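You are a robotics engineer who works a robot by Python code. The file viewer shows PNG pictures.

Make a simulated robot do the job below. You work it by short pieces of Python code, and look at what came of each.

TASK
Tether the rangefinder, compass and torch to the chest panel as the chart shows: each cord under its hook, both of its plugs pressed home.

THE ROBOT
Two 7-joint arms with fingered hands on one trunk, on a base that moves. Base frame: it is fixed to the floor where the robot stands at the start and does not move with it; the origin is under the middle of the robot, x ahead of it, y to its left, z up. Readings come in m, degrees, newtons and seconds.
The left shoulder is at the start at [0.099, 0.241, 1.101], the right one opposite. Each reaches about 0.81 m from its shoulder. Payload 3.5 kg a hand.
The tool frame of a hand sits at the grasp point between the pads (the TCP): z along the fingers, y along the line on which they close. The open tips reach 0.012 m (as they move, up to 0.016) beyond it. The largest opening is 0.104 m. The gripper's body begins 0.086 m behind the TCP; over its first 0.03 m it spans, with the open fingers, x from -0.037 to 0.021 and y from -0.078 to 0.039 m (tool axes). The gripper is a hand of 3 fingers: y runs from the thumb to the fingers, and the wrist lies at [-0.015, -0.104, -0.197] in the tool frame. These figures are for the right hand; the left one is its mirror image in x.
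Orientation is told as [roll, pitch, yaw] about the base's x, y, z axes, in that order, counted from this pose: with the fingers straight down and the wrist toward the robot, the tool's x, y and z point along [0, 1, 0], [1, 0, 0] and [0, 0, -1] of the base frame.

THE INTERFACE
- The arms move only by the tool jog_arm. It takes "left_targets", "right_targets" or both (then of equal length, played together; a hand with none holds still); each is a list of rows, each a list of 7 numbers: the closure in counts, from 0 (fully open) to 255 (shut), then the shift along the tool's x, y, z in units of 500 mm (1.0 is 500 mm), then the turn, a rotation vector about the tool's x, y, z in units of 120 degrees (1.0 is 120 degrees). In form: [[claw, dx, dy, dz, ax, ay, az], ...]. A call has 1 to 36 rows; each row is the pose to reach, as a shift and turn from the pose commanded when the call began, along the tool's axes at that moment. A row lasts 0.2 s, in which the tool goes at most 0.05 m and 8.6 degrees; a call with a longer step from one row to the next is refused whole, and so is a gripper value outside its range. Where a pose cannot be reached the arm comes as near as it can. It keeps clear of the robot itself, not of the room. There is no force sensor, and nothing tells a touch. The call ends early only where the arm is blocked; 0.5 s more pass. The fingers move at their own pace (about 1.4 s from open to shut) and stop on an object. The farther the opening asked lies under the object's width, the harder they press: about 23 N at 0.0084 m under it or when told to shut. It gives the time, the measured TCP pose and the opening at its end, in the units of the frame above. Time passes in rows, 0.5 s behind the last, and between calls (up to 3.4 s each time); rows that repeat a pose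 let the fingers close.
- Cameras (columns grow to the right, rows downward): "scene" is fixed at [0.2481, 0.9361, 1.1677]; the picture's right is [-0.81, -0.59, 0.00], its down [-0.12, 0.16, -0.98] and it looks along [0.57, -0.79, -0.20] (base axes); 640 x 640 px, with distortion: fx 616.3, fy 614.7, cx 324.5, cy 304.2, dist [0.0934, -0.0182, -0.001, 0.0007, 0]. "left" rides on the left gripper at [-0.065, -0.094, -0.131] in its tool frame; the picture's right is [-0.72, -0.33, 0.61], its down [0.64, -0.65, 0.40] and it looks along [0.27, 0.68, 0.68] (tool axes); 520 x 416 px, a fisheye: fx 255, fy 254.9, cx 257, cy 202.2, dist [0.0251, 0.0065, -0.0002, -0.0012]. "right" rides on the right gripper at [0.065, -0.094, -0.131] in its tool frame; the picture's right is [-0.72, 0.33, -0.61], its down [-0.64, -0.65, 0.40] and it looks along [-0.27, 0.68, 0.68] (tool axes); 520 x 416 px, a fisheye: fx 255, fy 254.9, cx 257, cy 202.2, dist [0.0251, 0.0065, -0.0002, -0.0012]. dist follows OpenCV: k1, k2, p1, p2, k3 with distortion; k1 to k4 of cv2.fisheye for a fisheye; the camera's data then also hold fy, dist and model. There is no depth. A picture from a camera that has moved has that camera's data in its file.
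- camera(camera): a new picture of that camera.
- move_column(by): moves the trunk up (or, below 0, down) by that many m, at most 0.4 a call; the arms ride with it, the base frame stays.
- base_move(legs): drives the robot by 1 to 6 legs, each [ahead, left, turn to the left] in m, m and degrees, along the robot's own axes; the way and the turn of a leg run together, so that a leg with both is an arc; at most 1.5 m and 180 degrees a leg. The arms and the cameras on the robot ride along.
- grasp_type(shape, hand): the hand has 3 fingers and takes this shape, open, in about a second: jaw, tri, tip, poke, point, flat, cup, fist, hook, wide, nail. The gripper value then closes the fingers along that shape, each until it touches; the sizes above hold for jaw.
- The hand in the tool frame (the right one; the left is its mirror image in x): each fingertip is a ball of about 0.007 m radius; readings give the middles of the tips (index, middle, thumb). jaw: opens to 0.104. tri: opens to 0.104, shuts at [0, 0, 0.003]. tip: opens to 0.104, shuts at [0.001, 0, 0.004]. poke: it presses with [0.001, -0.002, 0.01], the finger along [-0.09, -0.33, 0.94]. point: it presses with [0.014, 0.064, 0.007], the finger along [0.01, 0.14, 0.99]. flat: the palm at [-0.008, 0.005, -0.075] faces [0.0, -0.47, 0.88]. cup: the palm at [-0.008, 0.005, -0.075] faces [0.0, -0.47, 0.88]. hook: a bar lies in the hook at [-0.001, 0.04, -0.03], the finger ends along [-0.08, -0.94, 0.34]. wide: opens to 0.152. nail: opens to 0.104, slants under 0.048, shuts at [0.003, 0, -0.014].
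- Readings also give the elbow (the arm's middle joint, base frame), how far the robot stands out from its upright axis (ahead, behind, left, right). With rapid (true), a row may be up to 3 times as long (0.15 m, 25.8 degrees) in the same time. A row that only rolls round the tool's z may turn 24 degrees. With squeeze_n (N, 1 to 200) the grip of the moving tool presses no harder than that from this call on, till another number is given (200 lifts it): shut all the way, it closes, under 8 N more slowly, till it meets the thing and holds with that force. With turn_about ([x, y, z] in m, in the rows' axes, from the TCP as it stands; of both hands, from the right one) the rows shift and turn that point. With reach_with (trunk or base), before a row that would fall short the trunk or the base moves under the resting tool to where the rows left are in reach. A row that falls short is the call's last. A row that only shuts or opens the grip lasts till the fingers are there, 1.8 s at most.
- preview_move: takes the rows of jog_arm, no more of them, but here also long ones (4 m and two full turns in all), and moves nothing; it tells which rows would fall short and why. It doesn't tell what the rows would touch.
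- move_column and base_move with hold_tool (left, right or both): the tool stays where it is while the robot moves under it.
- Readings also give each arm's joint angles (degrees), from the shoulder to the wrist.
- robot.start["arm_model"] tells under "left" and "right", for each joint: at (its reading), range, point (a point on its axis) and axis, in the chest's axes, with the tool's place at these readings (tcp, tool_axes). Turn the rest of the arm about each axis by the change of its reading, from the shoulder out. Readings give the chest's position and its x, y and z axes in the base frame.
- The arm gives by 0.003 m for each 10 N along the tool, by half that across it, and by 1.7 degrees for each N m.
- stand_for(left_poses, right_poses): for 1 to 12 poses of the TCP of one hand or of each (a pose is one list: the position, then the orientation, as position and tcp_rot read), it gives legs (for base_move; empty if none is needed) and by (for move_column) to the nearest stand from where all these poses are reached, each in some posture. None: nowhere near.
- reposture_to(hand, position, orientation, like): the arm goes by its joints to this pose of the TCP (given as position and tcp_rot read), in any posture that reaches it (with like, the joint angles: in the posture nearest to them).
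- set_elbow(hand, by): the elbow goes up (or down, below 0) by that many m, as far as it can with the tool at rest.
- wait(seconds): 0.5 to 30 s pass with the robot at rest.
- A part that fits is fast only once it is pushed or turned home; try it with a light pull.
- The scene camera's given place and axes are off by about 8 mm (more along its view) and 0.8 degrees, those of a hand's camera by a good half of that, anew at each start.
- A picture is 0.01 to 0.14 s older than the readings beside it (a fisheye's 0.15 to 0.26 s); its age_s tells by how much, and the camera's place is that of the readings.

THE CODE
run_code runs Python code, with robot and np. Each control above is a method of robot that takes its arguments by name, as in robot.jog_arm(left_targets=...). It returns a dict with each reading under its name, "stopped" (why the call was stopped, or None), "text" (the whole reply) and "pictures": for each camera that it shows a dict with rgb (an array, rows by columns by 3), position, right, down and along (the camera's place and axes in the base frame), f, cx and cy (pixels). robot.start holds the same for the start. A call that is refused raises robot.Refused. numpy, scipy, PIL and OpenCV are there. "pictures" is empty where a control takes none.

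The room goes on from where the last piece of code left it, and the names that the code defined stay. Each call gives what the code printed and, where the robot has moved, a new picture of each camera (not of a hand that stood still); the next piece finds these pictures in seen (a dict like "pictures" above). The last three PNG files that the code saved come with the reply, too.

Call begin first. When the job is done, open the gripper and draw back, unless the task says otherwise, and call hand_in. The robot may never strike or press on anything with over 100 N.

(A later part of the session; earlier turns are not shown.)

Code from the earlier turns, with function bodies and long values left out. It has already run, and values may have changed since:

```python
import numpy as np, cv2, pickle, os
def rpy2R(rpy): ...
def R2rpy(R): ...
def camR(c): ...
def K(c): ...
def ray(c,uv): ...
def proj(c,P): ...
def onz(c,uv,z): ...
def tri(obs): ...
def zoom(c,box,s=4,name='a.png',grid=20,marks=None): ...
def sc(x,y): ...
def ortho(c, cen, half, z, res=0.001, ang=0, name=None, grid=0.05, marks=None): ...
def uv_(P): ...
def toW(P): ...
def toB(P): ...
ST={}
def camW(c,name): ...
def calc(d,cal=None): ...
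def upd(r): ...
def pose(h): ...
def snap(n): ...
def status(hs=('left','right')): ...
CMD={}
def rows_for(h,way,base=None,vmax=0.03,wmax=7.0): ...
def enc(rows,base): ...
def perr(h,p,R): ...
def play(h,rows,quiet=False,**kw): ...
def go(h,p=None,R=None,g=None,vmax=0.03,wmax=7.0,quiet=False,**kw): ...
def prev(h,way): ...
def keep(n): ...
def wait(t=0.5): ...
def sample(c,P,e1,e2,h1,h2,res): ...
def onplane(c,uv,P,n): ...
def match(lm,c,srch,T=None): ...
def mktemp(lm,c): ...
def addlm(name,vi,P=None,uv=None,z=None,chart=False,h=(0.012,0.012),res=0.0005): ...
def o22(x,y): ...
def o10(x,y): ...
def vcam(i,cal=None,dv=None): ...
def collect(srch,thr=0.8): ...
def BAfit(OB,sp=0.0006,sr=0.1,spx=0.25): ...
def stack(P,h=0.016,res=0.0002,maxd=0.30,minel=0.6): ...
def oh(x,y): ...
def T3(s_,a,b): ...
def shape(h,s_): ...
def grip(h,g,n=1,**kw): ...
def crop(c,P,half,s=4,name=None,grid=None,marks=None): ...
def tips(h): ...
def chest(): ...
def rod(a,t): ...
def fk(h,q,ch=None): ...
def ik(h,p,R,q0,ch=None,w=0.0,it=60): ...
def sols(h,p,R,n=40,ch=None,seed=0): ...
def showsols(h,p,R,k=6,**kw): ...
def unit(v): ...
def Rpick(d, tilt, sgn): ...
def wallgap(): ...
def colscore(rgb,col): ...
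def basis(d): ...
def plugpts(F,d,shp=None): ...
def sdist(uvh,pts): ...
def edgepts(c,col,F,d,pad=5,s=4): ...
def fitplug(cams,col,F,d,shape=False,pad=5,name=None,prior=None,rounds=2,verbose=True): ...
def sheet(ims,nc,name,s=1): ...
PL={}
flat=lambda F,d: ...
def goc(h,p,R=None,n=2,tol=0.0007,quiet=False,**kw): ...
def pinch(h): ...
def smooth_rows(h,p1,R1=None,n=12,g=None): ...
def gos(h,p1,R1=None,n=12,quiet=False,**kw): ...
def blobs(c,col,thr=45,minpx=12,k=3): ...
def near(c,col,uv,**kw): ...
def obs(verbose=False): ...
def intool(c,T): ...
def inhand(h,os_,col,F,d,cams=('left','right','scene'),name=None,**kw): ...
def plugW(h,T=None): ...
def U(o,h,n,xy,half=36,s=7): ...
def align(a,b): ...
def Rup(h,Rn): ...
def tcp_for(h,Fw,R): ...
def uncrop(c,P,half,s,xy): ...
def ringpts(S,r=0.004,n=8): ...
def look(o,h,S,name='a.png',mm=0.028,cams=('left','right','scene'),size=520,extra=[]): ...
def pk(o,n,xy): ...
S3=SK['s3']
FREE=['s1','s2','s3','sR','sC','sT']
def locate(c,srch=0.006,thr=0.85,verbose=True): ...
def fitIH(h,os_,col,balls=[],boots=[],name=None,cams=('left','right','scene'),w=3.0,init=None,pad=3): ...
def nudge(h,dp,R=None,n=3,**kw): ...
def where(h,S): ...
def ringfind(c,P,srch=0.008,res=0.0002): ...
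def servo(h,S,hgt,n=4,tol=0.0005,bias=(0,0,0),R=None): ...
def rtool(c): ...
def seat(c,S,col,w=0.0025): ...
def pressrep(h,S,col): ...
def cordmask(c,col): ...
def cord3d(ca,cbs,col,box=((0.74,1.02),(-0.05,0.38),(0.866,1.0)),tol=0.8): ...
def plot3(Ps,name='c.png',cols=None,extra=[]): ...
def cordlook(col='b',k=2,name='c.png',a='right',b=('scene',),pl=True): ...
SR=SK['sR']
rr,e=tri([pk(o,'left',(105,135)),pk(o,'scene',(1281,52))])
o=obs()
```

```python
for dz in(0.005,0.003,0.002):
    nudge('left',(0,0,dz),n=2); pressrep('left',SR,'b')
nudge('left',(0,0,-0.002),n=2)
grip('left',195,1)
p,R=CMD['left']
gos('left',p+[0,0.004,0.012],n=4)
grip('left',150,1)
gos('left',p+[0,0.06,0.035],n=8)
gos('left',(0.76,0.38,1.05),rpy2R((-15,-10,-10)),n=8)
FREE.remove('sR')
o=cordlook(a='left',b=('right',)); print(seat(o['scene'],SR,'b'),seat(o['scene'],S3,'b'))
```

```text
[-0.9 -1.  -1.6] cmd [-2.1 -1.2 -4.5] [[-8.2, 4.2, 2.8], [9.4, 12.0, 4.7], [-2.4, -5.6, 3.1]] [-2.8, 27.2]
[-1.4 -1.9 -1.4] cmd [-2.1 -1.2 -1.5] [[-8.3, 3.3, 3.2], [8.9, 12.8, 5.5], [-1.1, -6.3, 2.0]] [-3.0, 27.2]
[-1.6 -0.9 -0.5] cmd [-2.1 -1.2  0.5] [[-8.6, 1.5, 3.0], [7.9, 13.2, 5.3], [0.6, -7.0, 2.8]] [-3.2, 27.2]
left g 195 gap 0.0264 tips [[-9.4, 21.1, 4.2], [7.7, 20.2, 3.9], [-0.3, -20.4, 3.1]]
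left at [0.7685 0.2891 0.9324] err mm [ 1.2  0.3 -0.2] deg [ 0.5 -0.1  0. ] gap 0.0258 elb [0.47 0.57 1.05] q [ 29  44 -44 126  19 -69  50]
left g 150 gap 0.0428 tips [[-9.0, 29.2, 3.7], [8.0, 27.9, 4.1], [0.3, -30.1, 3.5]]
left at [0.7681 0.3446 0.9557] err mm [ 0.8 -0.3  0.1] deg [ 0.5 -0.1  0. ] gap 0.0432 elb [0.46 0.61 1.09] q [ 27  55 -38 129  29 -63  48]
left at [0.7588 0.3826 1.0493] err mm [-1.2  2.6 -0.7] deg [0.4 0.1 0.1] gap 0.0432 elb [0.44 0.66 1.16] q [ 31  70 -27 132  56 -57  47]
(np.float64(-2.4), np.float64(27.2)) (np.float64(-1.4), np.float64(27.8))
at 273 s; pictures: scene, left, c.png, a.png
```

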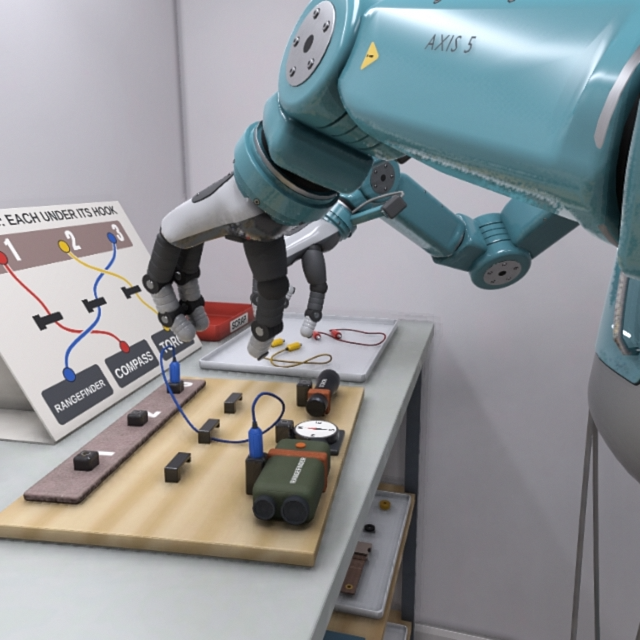

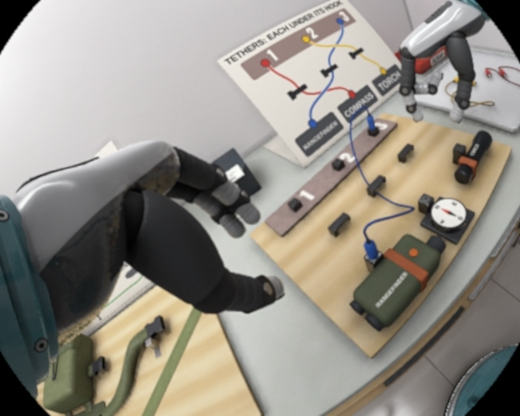

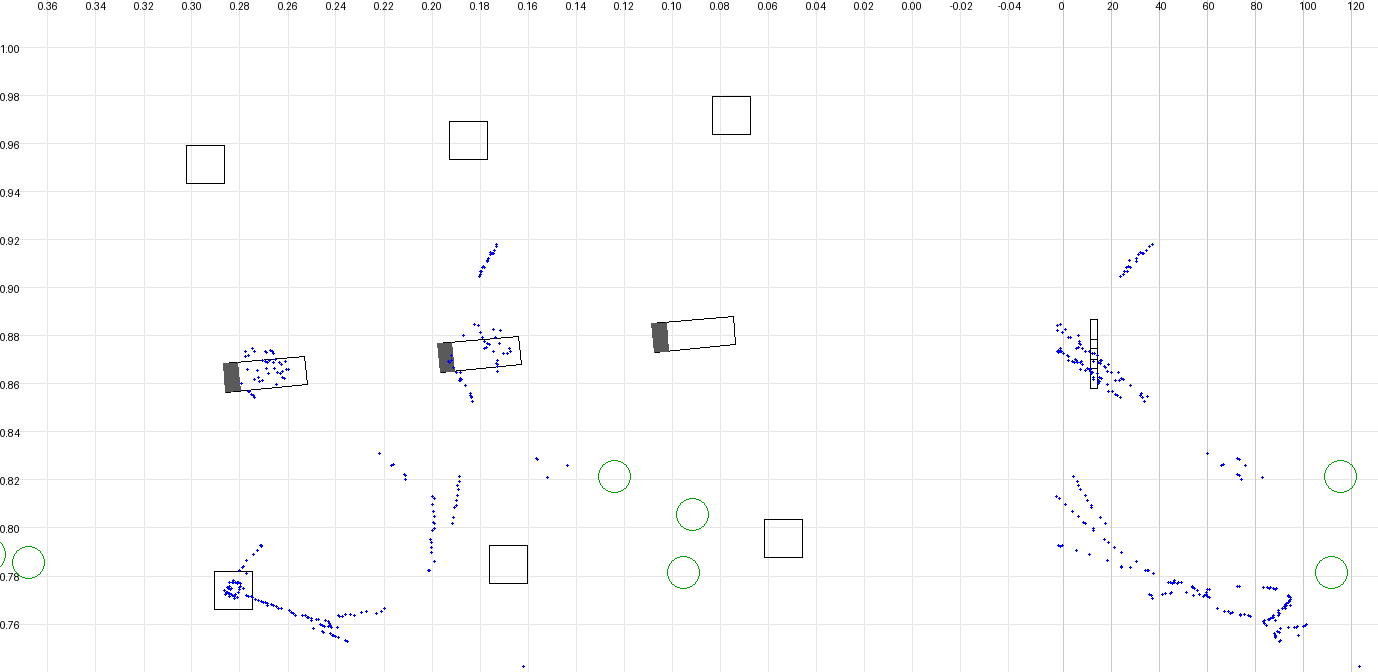

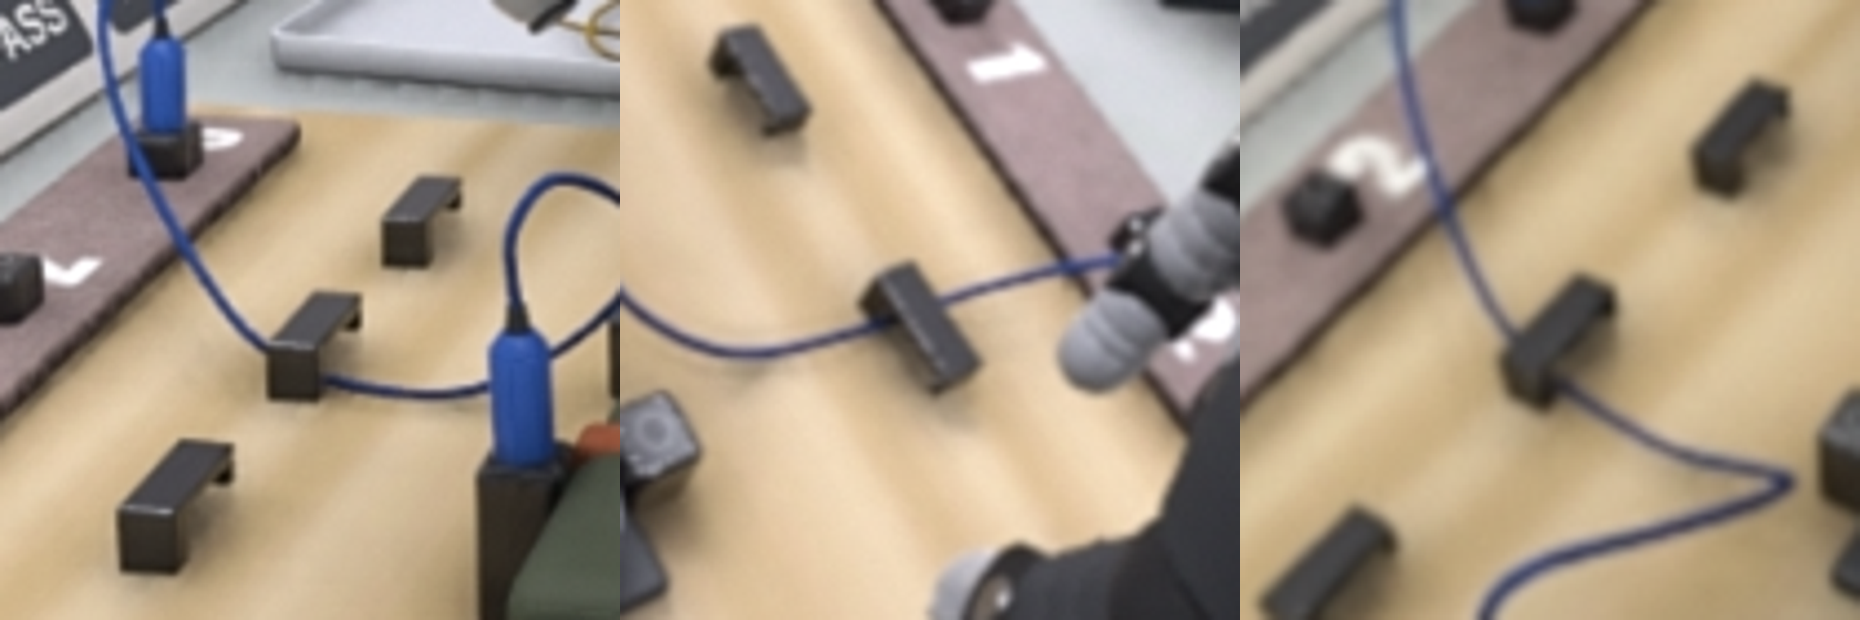

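```python
gos('right',(0.82,0.0,1.04),rpy2R((0,0,10)),n=8)
gos('right',(0.84,-0.30,1.0),rpy2R((0,5,0)),n=12); print(wallgap())
ca=locate(snap('right'))
gos('right',(0.87,-0.33,0.95),rpy2R((0,0,34)),n=8); print(wallgap())
cb=locate(snap('right')); cs=snap('scene')
ortho(ca,(0.87,-0.28),(0.16,0.2),0.862,0.0004,0,'a.png',0.05)
ortho(cb,(0.87,-0.28),(0.16,0.2),0.862,0.0004,0,'b.png',0.05)
for yw in(-70,-90,-112): showsols('right',(0.95,-0.30,0.867),rpy2R((0,0,yw)),2,n=20)
for dd in((0.92,-0.38),(1,0),(0.94,0.34)): showsols('right',(0.95,-0.30,0.867),Rpick(dd,45,1),3,n=20)
```

```text
right at [ 0.8194 -0.0011  1.0369] err mm [-0.6 -1.1 -3.1] deg [-0.   0.2  0. ] gap 0.0355 elb [ 0.58 -0.23  1.08] q [ 53  27 -40 114  33 -99  39]
right at [ 0.8401 -0.3023  0.9979] err mm [ 0.1 -2.3 -2.1] deg [ 0.1 -0.2  0.2] gap 0.0355 elb [ 0.49 -0.35  1.12] q [ 40  55 -18  91  54 -78  11]
0.11956920625168449
locate right 3 shift mm [ 0.1 -0.   0.5] deg [0.05 0.02 0.03] rms 0.12
right at [ 0.8713 -0.3303  0.9501] err mm [ 1.3 -0.3  0.1] deg [ 0.4 -0.2 -0.1] gap 0.0355 elb [ 0.52 -0.32  1.12] q [ 49  48 -18  58  75 -73 -48]
0.07956920625168457
locate right 7 shift mm [ 0.8  0.  -1.2] deg [-0.21 -0.04  0.24] rms 0.35
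right [ 0.95  -0.3    0.867] [  0.   0. -70.] 18
  mg 24 [ 70  21 -61  26  25 -68  84] elb [ 0.63 -0.19  1.14] wr [ 0.9  -0.21  1.06]
  mg 24 [ 74  23 -82  26  43 -66  88] elb [ 0.63 -0.19  1.15] wr [ 0.9  -0.21  1.06]
right [ 0.95  -0.3    0.867] [  0.   0. -90.] 0
right [ 0.95  -0.3    0.867] [   0.    0. -112.] 0
right [ 0.95  -0.3    0.867] [-45.   0.  68.] 17
  mg 50 [  42   41  -28   52   93  -39 -115] elb [ 0.52 -0.29  1.08] wr [ 0.79 -0.35  1.02]
  mg 50 [ 65  51 -88  52 -24  21  41] elb [ 0.55 -0.32  1.15] wr [ 0.79 -0.35  1.02]
  mg 50 [  42   42  -30   52   95  -38 -115] elb [ 0.52 -0.29  1.08] wr [ 0.79 -0.35  1.02]
right [ 0.95  -0.3    0.867] [-45.   0.  90.] 0
right [ 0.95  -0.3    0.867] [-45.   0. 110.] 0
at 280 s; pictures: scene, right, a.png, b.png
```

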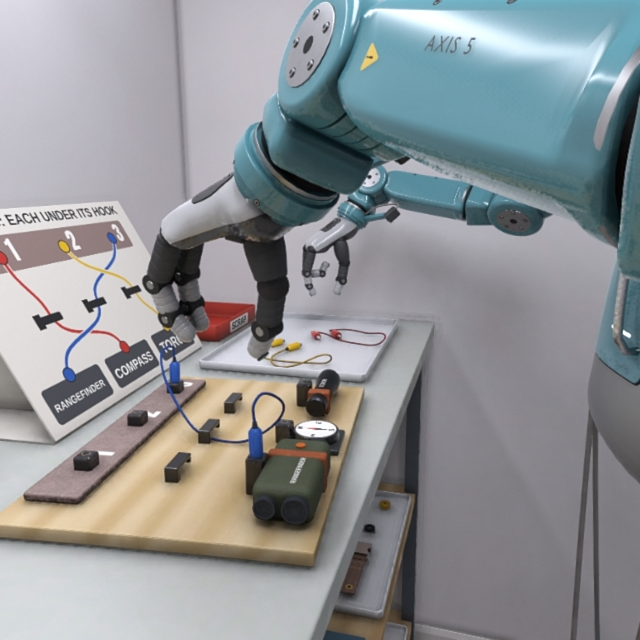

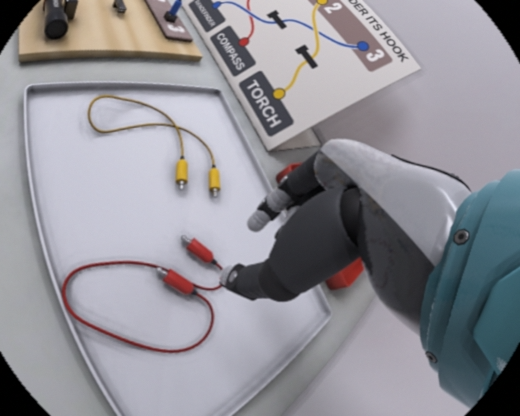

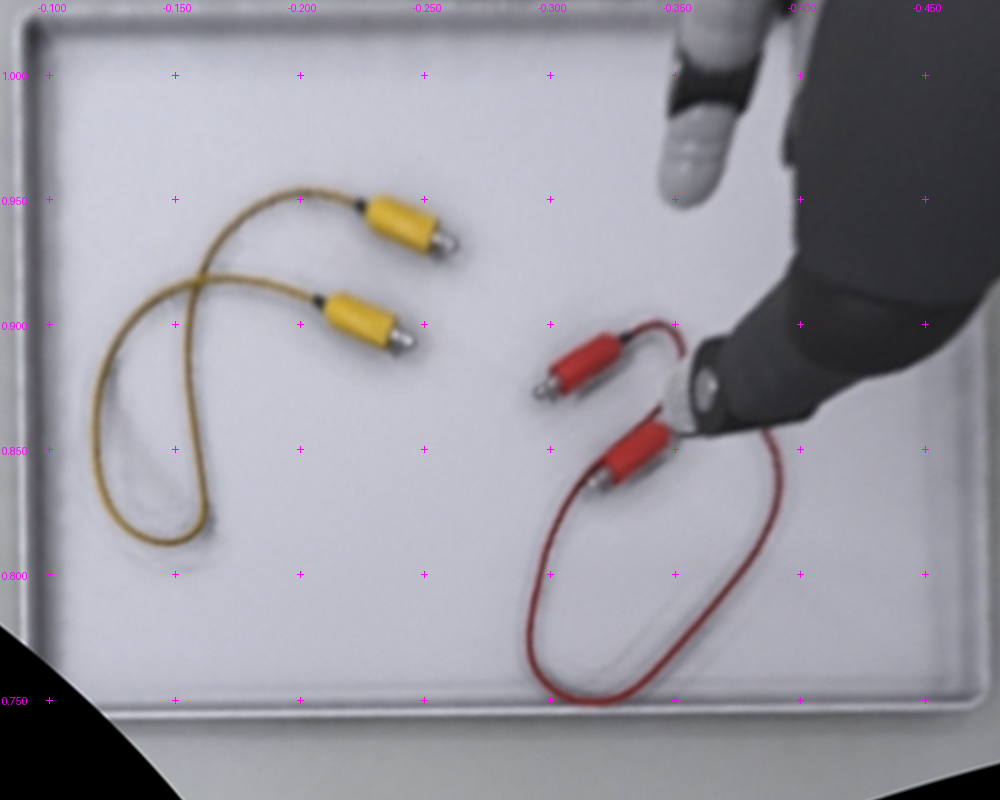

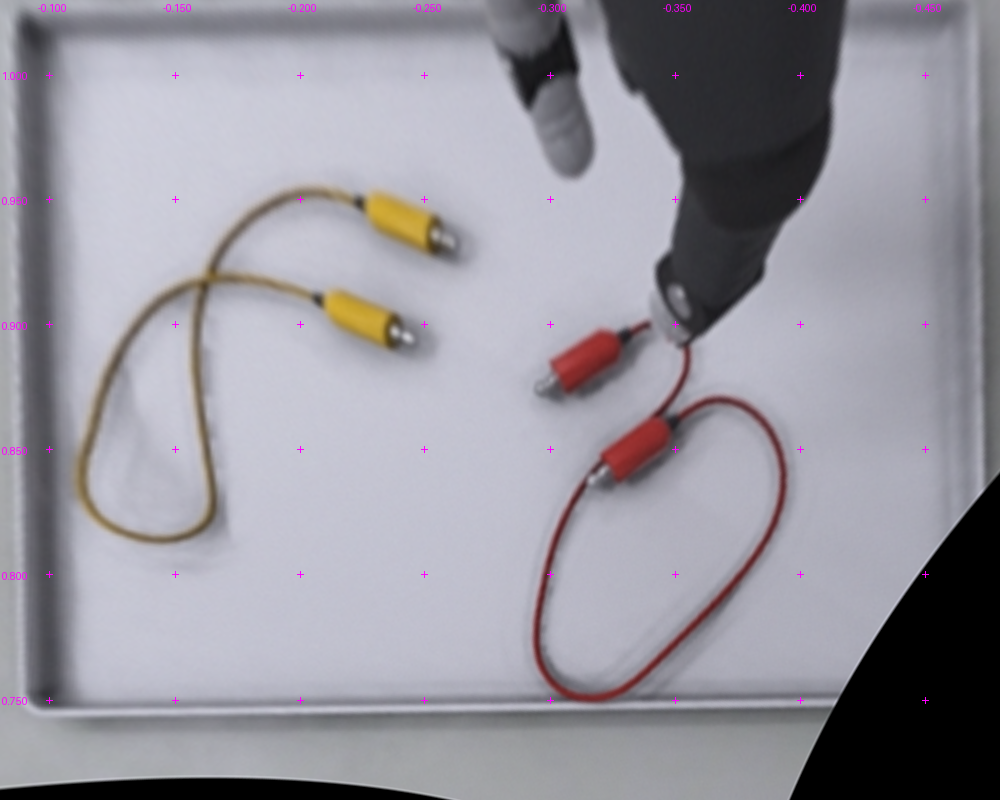

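```python
PL['rA']=fitplug([ca,cb,cs],'r',*PL['rA'],name='a.png')
r=upd(robot.move_column(by=-0.11,hold_tool='both')); CMD.clear(); status(); print(wallgap())
for P in((0.92,-0.33,0.867),(0.90,-0.34,0.867)):
    for yw in(-90,-112,-125): showsols('right',P,rpy2R((0,0,yw)),2,n=20)
    for dd in((0.82,-0.57),(0.92,-0.38),(1,0)): showsols('right',P,Rpick(dd,45,1),2,n=30)
```

```text
plug r F [ 0.8777 -0.3047  0.8655] d [-0.593  0.788  0.166] mid [ 0.8851 -0.3145  0.8634] n 3 med [0.28 0.25 0.67] 
left [0.7592 0.3827 1.0495] rpy [-14.6  -9.8 -10. ] gap 0.0432 tri elb [0.482 0.664 1.09 ] q [52.1, 72.8, -18.0, 136.6, 74.9, -73.7, 49.1]
right [ 0.8709 -0.3305  0.95  ] rpy [ 0.1 -0.3 33.7] gap 0.0355 tip elb [ 0.535 -0.352  1.045] q [56.4, 57.2, -15.9, 74.4, 79.0, -84.3, -35.3]
t 282.5 base [0.3119 0.1365] -0.2 chest [0.3748 0.1362 1.1469] travel [-0.239, 0.515]
0.08447616449488637
right [ 0.92  -0.33   0.867] [  0.   0. -90.] 17
  mg 27 [ 101   41 -109   60   65  -88  114] elb [ 0.64 -0.28  1.14] wr [ 0.9  -0.23  1.06]
  mg 26 [  98   41 -104   60   62  -89  113] elb [ 0.64 -0.28  1.13] wr [ 0.9  -0.23  1.06]
right [ 0.92  -0.33   0.867] [   0.    0. -112.] 16
  mg 23 [ 102   27 -124   35   86  -90  121] elb [ 0.67 -0.22  1.13] wr [ 0.95 -0.23  1.06]
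  mg 22 [ 102   26 -125   35  -93   90  -59] elb [ 0.67 -0.22  1.13] wr [ 0.95 -0.23  1.06]
right [ 0.92  -0.33   0.867] [   0.    0. -125.] 0
right [ 0.92  -0.33   0.867] [-45.   0.  55.] 25
  mg 54 [ 76  75 -83  90  73 -18 -46] elb [ 0.49 -0.39  1.1 ] wr [ 0.75 -0.34  1.02]
  mg 54 [ 76  75 -84  90  73 -18 -46] elb [ 0.49 -0.39  1.1 ] wr [ 0.75 -0.34  1.02]
right [ 0.92  -0.33   0.867] [-45.   0.  68.] 28
  mg 62 [ 39  66 -30  82  96 -38 -92] elb [ 0.48 -0.37  1.03] wr [ 0.76 -0.38  1.02]
  mg 62 [ 32  55  -9  82  82 -50 -93] elb [ 0.48 -0.35  0.99] wr [ 0.76 -0.38  1.02]
right [ 0.92  -0.33   0.867] [-45.   0.  90.] 24
  mg 58 [ 71  66 -71  60 -40  54  41] elb [ 0.53 -0.37  1.08] wr [ 0.79 -0.43  1.02]
  mg 58 [ 66  65 -63  60 -45  55  43] elb [ 0.52 -0.37  1.07] wr [ 0.79 -0.43  1.02]
right [ 0.9   -0.34   0.867] [  0.   0. -90.] 17
  mg 27 [ 102   46 -110   68   64  -88  116] elb [ 0.62 -0.3   1.14] wr [ 0.88 -0.24  1.06]
  mg 25 [  99   46 -105   68   61  -90  115] elb [ 0.62 -0.3   1.13] wr [ 0.88 -0.24  1.06]
right [ 0.9   -0.34   0.867] [   0.    0. -112.] 16
  mg 22 [ 105   33 -125   48  -96   91  -54] elb [ 0.66 -0.25  1.15] wr [ 0.92 -0.24  1.06]
  mg 22 [ 105   33 -125   48   85  -90  126] elb [ 0.66 -0.25  1.15] wr [ 0.93 -0.24  1.06]
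right [ 0.9   -0.34   0.867] [   0.    0. -125.] 15
  mg 19 [ 100   25 -125   28   91  -96  126] elb [ 0.68 -0.21  1.13] wr [ 0.95 -0.25  1.06]
  mg 19 [ 100   25 -124   28  -90   96  -54] elb [ 0.68 -0.21  1.12] wr [ 0.95 -0.25  1.06]
right [ 0.9   -0.34   0.867] [-45.   0.  55.] 27
  mg 51 [ 74  79 -83  93  74 -16 -48] elb [ 0.47 -0.39  1.11] wr [ 0.73 -0.35  1.02]
  mg 51 [ 78  79 -87  93  74 -16 -47] elb [ 0.47 -0.39  1.11] wr [ 0.73 -0.35  1.02]
right [ 0.9   -0.34   0.867] [-45.   0.  68.] 28
  mg 59 [ 36  71 -31  85 102 -34 -95] elb [ 0.46 -0.38  1.05] wr [ 0.74 -0.39  1.02]
  mg 59 [ 27  62 -13  85  91 -44 -93] elb [ 0.46 -0.37  1.01] wr [ 0.74 -0.39  1.02]
right [ 0.9   -0.34   0.867] [-45.   0.  90.] 24
  mg 62 [ 70  70 -71  64 -37  53  40] elb [ 0.51 -0.38  1.09] wr [ 0.77 -0.44  1.02]
  mg 62 [ 78  71 -84  64 -30  52  36] elb [ 0.51 -0.38  1.1 ] wr [ 0.77 -0.44  1.02]
at 283 s; pictures: scene, a.png
```

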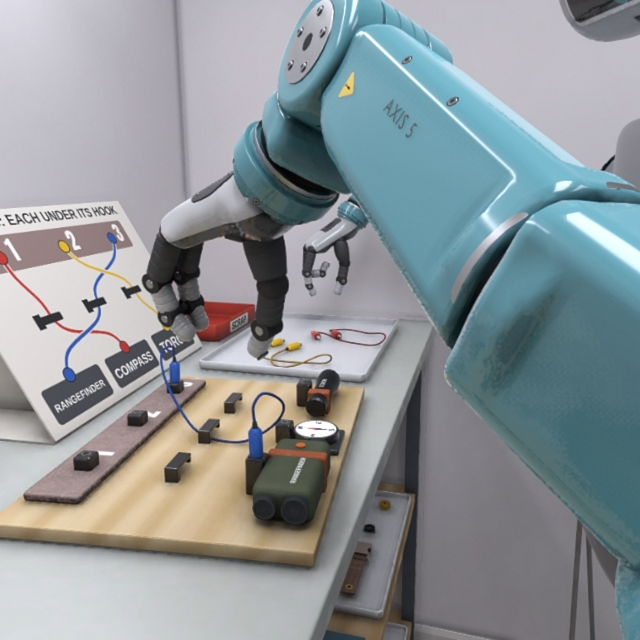

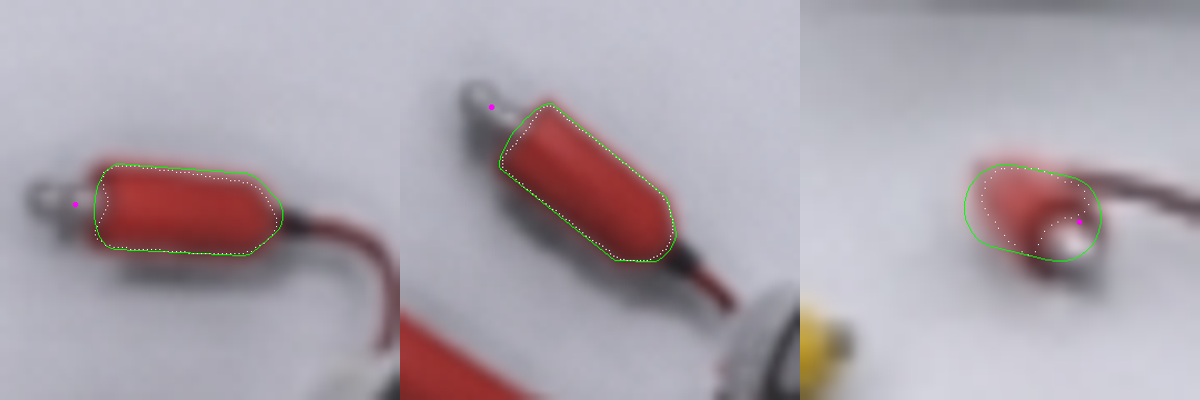

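```python
flat=lambda F,d: [d[2]/0.005,(F[2]-0.8625)/0.0002]
F,d=fitplug([ca,cb],'r',(0.879,-0.304,0.8624),(-0.56,0.83,0),prior=flat)
lib16=r'''
def tcpw(h):
    c=locate(snap(h),verbose=False); return rtool(c),c
def goto_cam(h,p,R=None,n=2,tol=0.0008,steps=4,quiet=False):
    p=np.array(p,float); gos(h,p,R,n=steps,quiet=True)
    for i in range(n+1):
        T,c=tcpw(h); pe=T[0] if c.get('nlm',0)>=5 else 0.5*(T[0]+pose(h)[0]); e=p-pe
        if np.linalg.norm(e)<tol or i==n: break
        p0,R0_=CMD[h]; gos(h,p0+0.8*e,n=2,quiet=True); CMD[h]=(p0,R0_)
    if not quiet: print(h,'at',pe,'err mm',np.round(-e*1000,1),'lm',c.get('nlm'),'elb',np.round(toW(ST[h+'_elbow']),2),'q',np.round(ST[h+'_joint angles']).astype(int))
    return c
'''
open('lib.py','a').write(lib16); exec(lib16)
Rv=Rpick(d,0,-1); print(R2rpy(Rv)); PINCH=np.array([0.0,-0.0008,0.0036])
mid=F-0.0125*d; pg=mid-Rv@PINCH
grip('right',198,1)
c=goto_cam('right',pg+[0,0,0.02],Rv,steps=6); print(wallgap())
c2=goto_cam('right',pg+[0,0,0.0012],Rv,n=1,steps=4)
sheet([crop(k,mid,50,6,marks=[mid]+list(rtool(k)[0]+np.array(ST['right_fingertips'])@rtool(k)[1].T)) for k in(c,c2)],2,'a.png')
```

```text
plug r F [ 0.8786 -0.304   0.8625] d [-0.547  0.837 -0.   ] mid [ 0.8855 -0.3145  0.8626] n 2 med [0.45 0.3 ] 
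[ 0.      0.     33.1517]
right g 198 gap 0.0252 tips [[0.2, 19.2, 3.6], [-9.6, -2.6, -47.7], [-0.2, -18.0, 2.8]]
right at [ 0.8868 -0.3138  0.8861] err mm [ 0.7  0.2 -0.1] lm 5 elb [ 0.54 -0.34  1.02] q [ 52  53 -18  72  75 -77 -37]
0.10347616449488639
right at [ 0.886  -0.3135  0.8673] err mm [-0.1  0.6 -0. ] lm 4 elb [ 0.54 -0.34  1.01] q [ 50  52 -18  71  75 -75 -38]
at 288 s; pictures: scene, right, a.png
```

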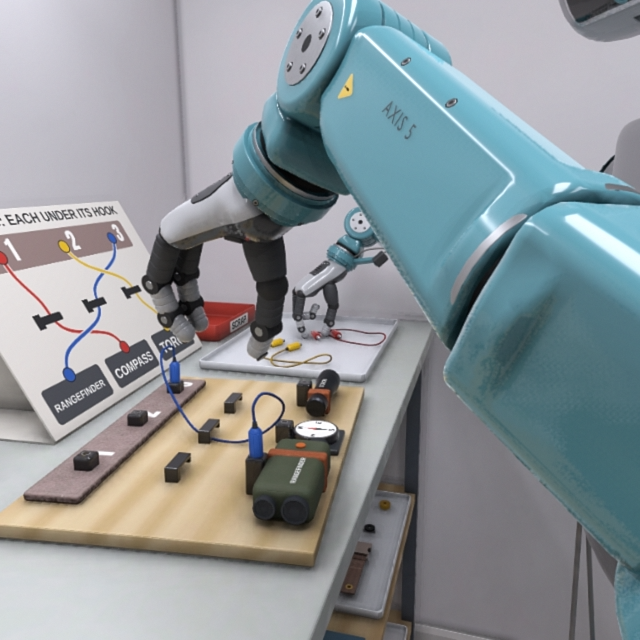

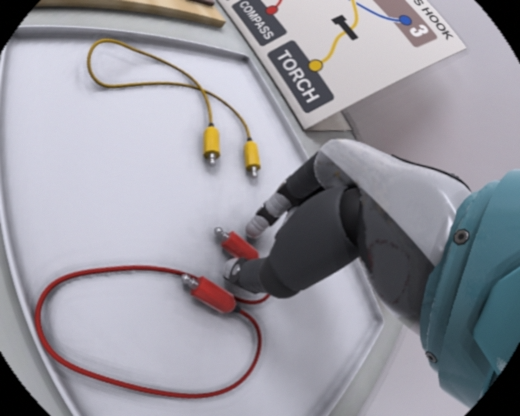

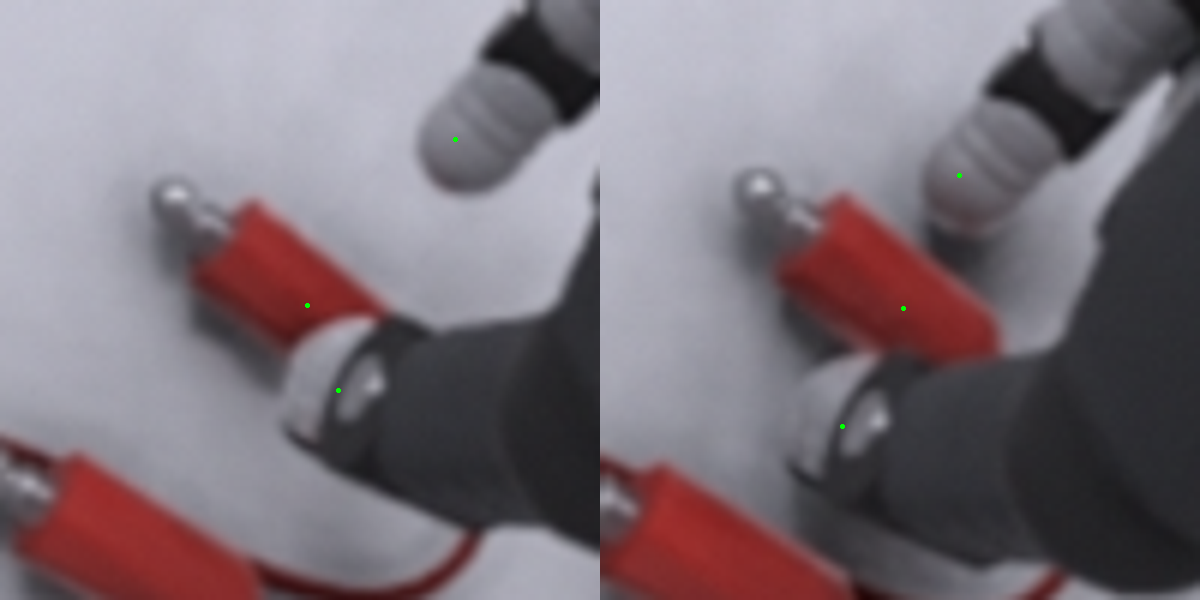

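```python
nudge('right',(0,0,-0.0008),n=2)
grip('right',255,2,squeeze_n=8)
nudge('right',(0,0,0.012),n=4); c1=snap('right'); print(ST['right_fingertips'])
way=[((0.90,-0.318,0.880),rpy2R((0,0,-12))),((0.912,-0.328,0.880),rpy2R((0,0,-58))),((0.918,-0.345,0.880),rpy2R((0,0,-108)))]
prev('right',way)
ok=gos('right',*way[0],n=8); print(wallgap())
if ok: ok=gos('right',*way[1],n=8); print(wallgap())
if ok: ok=gos('right',*way[2],n=8); print(wallgap())
c2=snap('right'); print(ST['right_fingertips'])
sheet([crop(k,k['tool'][0],50,6) for k in(c1,c2)],2,'a.png')
```

```text
right g 255 gap 0.0117 tips [[2.0, 10.9, 4.4], [-7.8, -3.4, -54.5], [-0.1, -13.0, 1.9]]
[[0.002, 0.0109, 0.0044], [-0.0083, -0.0026, -0.0581], [-0.0001, -0.013, 0.0019]]
12 every row is in reach
right fingertips at the last pose, as now bent (base frame): [[0.984, 0.005, 0.875], [0.973, 0.019, 0.937], [0.98, 0.028, 0.877]]
right at [ 0.9011 -0.3163  0.8794] err mm [ 1.1  1.7 -0.6] deg [-0.1  0.  -0. ] gap 0.0118 elb [ 0.53 -0.33  1.  ] q [ 46  52 -18  88  43 -75  22]
0.1294761644948863
right at [ 0.9139 -0.3285  0.88  ] err mm [ 1.9 -0.5 -0. ] deg [-0.3 -0.1  0.4] gap 0.012 elb [ 0.58 -0.28  0.99] q [ 55  39 -23  82  13 -97  61]
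0.16147616449488633
right at [ 0.9182 -0.3446  0.879 ] err mm [ 0.2  0.4 -1. ] deg [-0.1  0.3  0.2] gap 0.012 elb [ 0.66 -0.21  1.04] q [  75   23  -25   42   -5 -109   95]
0.14947616449488632
[[0.002, 0.0109, 0.0044], [-0.0079, -0.0023, -0.0579], [0.0009, -0.0121, 0.0021]]
at 299 s; pictures: scene, right, a.png
```

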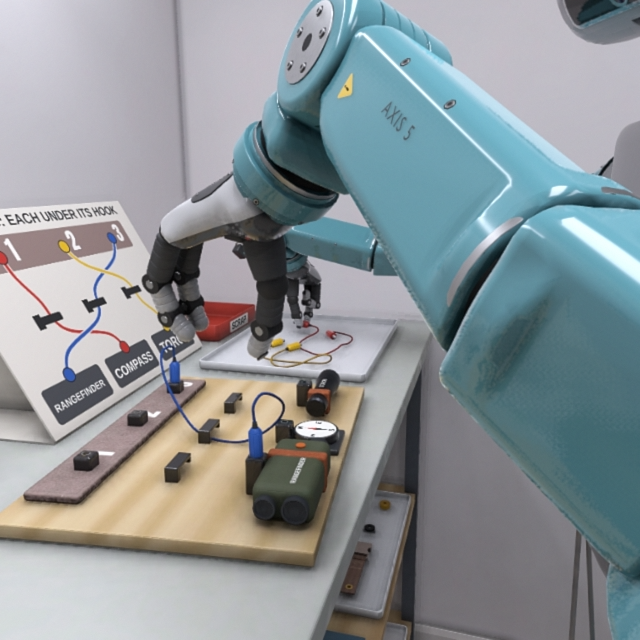

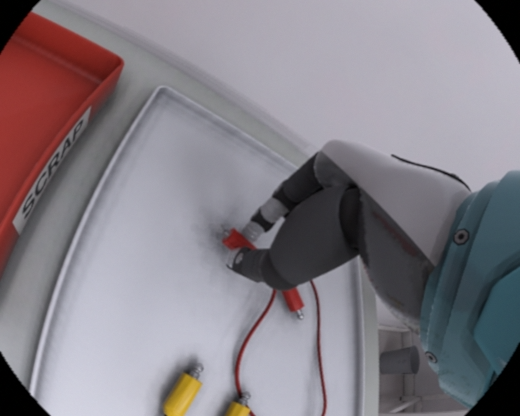

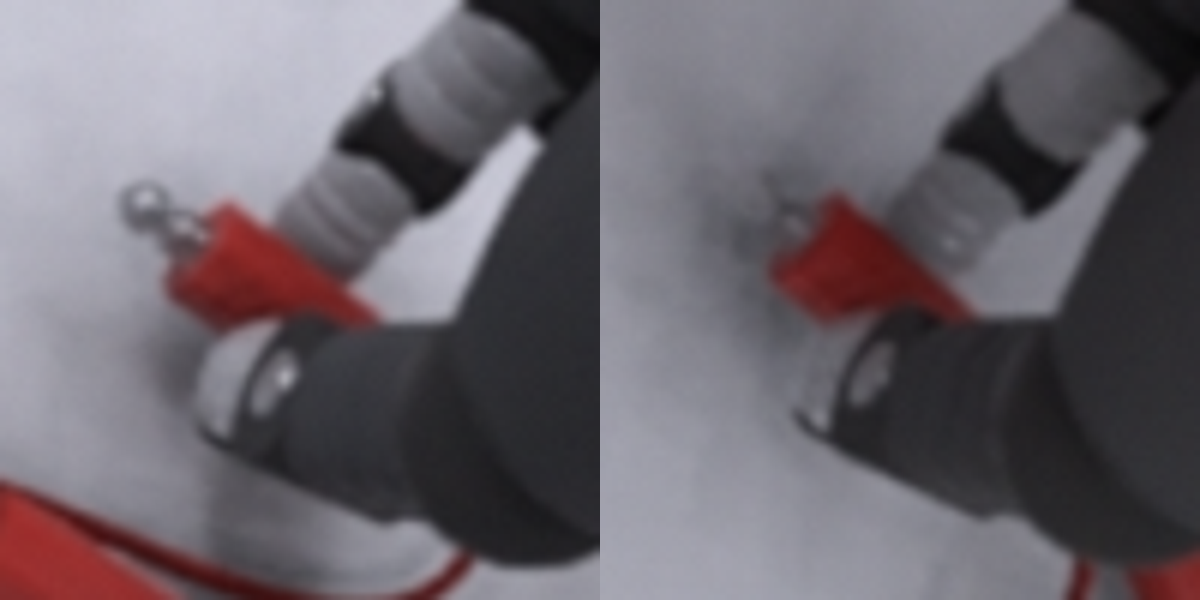

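```python
nudge('right',(0,0,-0.0132),n=5)
grip('right',190,1)
nudge('right',(0,0,0.05),n=6)
gos('right',(0.89,-0.33,0.96),rpy2R((0,0,-50)),n=8)
ca=locate(snap('right'))
gos('right',(0.86,-0.36,0.97),rpy2R((0,0,10)),n=8); print(wallgap())
cb=locate(snap('right')); cs=snap('scene')
ortho(ca,(0.87,-0.28),(0.16,0.2),0.862,0.0004,0,'a.png',0.05)
ortho(cb,(0.87,-0.28),(0.16,0.2),0.862,0.0004,0,'b.png',0.05)
zoom(cs,(240,305,420,385),7,'c.png',None)
```

```text
right g 190 gap 0.0315 tips [[0.6, 18.4, 4.0], [-8.5, -4.3, -48.3], [0.4, -17.4, 2.0]]
right at [ 0.8907 -0.3288  0.9592] err mm [ 0.7  1.2 -0.8] deg [-0.2  0.1  0.1] gap 0.0266 elb [ 0.58 -0.3   1.01] q [  58   44  -19   92   20 -105   52]
no landmarks
right at [ 0.8623 -0.361   0.9682] err mm [ 2.3 -1.  -1.8] deg [-0.2  0.1  0.1] gap 0.0266 elb [ 0.52 -0.36  1.03] q [ 49  59  -6  85  65 -85 -10]
0.08647616449488638
locate right 1 shift mm [ 1.6 -1.9  1.2] deg [-0.04  0.19  0.09] rms 0.13
at 309 s; pictures: scene, right, a.png, b.png, c.png
```

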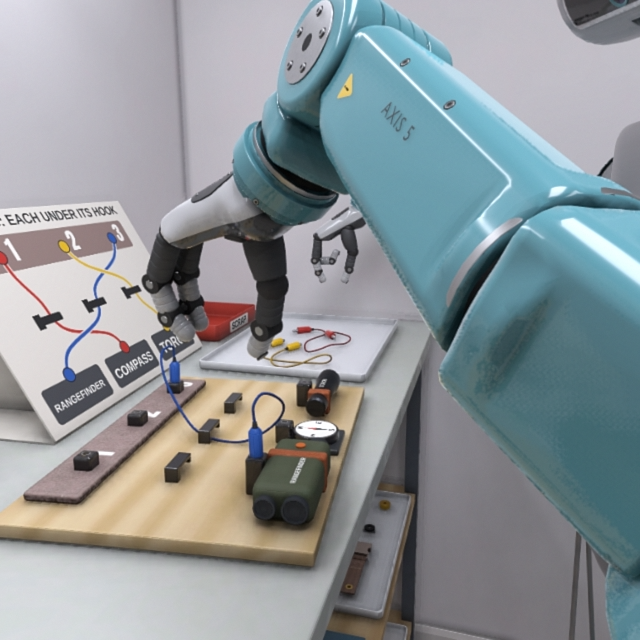

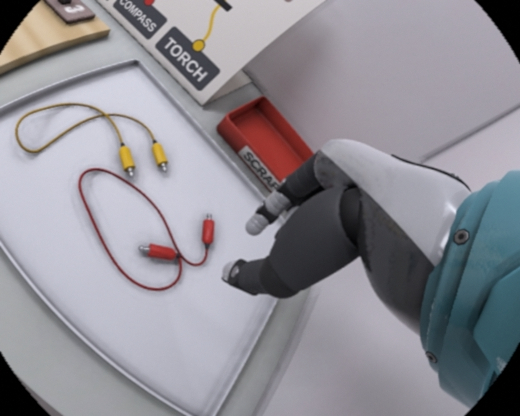

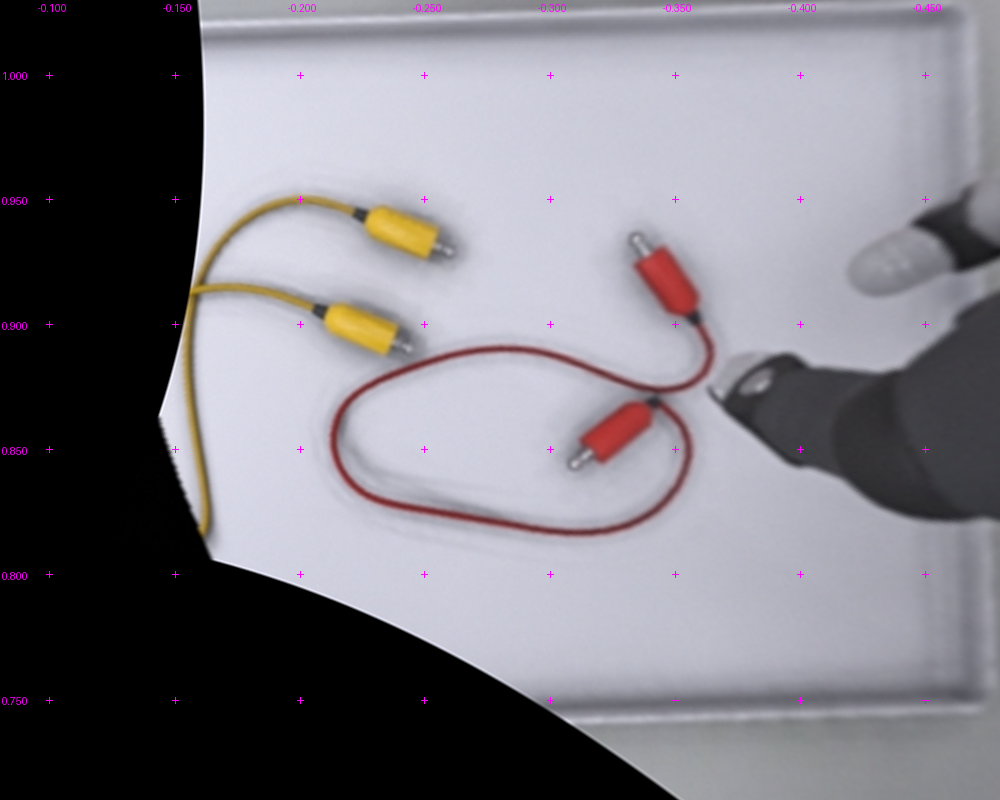

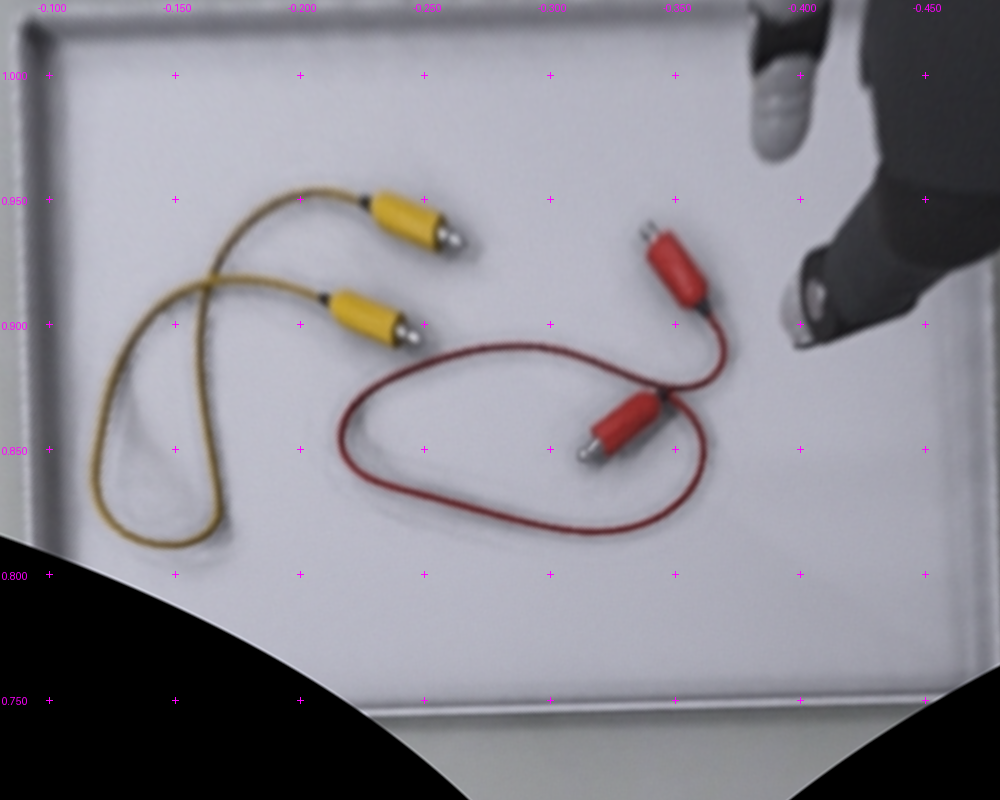

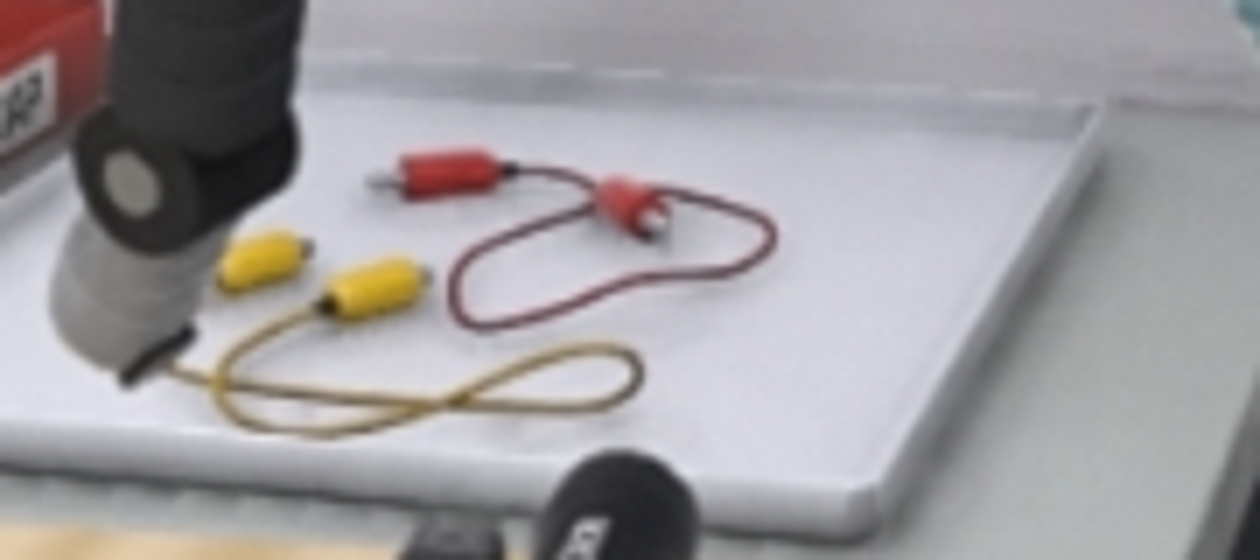

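```python
F,d=fitplug([ca,calc(cb)],'r',(0.929,-0.340,0.8625),(0.82,0.57,0),prior=flat,name='a.png')
Rp=Rpick(d,40,-1); print(R2rpy(Rp)); mid=F-0.0135*d; pg=mid-Rp@PINCH
showsols('right',pg,Rp,3,n=20)
r=upd(robot.move_column(by=0.08,hold_tool='right')); CMD.clear()
gos('right',pg+[-0.01,0.01,0.07],Rp,n=10); print(wallgap())
c1=locate(snap('right'))
c2=goto_cam('right',pg+[0,0,0.02],Rp,steps=6,n=1); print(wallgap())
F,d=fitplug([ca,c1,c2],'r',F,d,prior=flat,name='a.png'); status()
```

```text
plug r F [ 0.9276 -0.3404  0.8625] d [0.811 0.586 0.   ] mid [ 0.9175 -0.3477  0.8625] n 2 med [0.5  0.55] 
[ 40.       0.     -54.1454]
right [ 0.915 -0.35   0.865] [ 40.   0. -54.] 19
  mg 52 [ 33  68 -28  92  38 -41  95] elb [ 0.47 -0.38  1.03] wr [ 0.74 -0.35  1.01]
  mg 52 [ 33  68 -29  92  38 -41  95] elb [ 0.47 -0.38  1.03] wr [ 0.74 -0.35  1.01]
  mg 52 [ 64  76 -71  92  36 -33 112] elb [ 0.48 -0.39  1.09] wr [ 0.74 -0.35  1.01]
right at [ 0.9044 -0.3397  0.9364] err mm [-0.8  0.6  1.2] deg [0.2 0.1 0.5] gap 0.0266 elb [ 0.47 -0.28  0.99] q [ 24  34  11  90  28 -61  58]
0.1194761644948863
locate right 1 shift mm [-0.   0.6  0.5] deg [-0.   -0.07  0.01] rms 0.08
right at [ 0.9151 -0.3491  0.8868] err mm [-0.1  1.2  1.6] lm None elb [ 0.48 -0.26  0.99] q [ 25  32  10  79  28 -51  53]
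0.10947616449488629
plug r F [ 0.9279 -0.3396  0.8625] d [ 0.825  0.565 -0.   ] mid [ 0.9176 -0.3467  0.8625] n 2 med [0.42 0.91] 
left [0.7605 0.3817 1.1301] rpy [-14.5 -10.4 -10. ] gap 0.0432 tri elb [0.482 0.651 1.15 ] q [51.7, 67.2, -20.4, 131.9, 72.3, -76.9, 46.1]
right [ 0.9159 -0.3488  0.8875] rpy [ 40.    0.1 -53.7] gap 0.0266 tip elb [ 0.476 -0.264  0.988] q [24.7, 31.8, 9.5, 79.1, 28.1, -51.1, 53.1]
t 316.1 base [0.3119 0.1365] -0.2 chest [0.3514 0.1366 1.2228] travel [-0.319, 0.435]
at 316 s; pictures: scene, right, left, a.png
```

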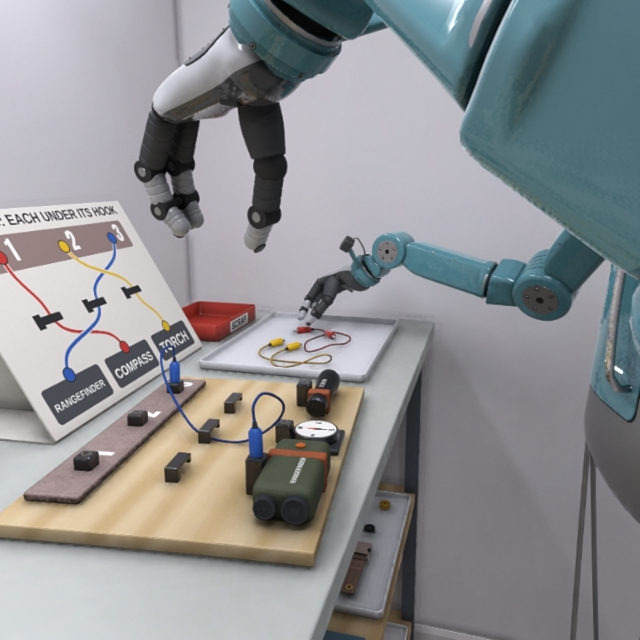

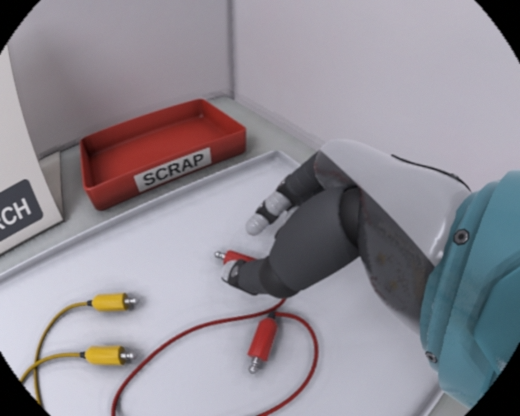

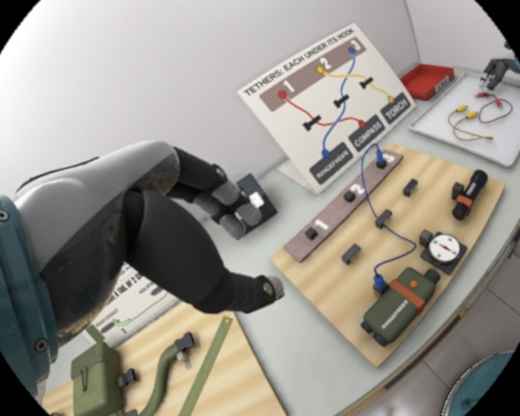

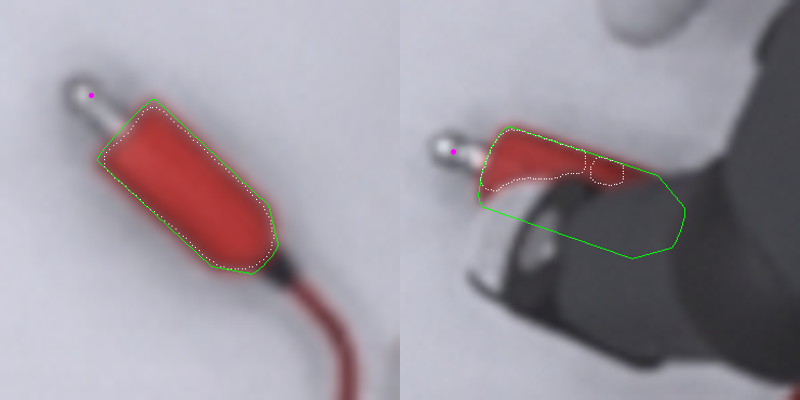

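```python
mid=F-0.0130*d; pg=mid-Rp@PINCH
c2=goto_cam('right',pg+[0,0,0.0008],Rp,steps=5,n=1)
grip('right',255,2,squeeze_n=9); c3=snap('right')
nudge('right',(0,0,0.03),n=6); c4=snap('right'); print(ST['right_fingertips'])
sheet([crop(k,k['tool'][0],45,5) for k in(c2,c3,c4)],3,'a.png')
```

```text
right at [ 0.9159 -0.3494  0.8675] err mm [ 0.2 -0.4  1.5] lm None elb [ 0.48 -0.26  0.99] q [ 25  31   9  76  28 -48  52]
right g 255 gap 0.0078 tips [[1.0, 11.2, 3.1], [-8.0, -2.7, -53.2], [-0.3, -11.0, 2.7]]
[[0.001, 0.0112, 0.0031], [-0.0077, -0.0027, -0.0563], [-0.0003, -0.011, 0.0027]]
at 321 s; pictures: scene, right, a.png
```

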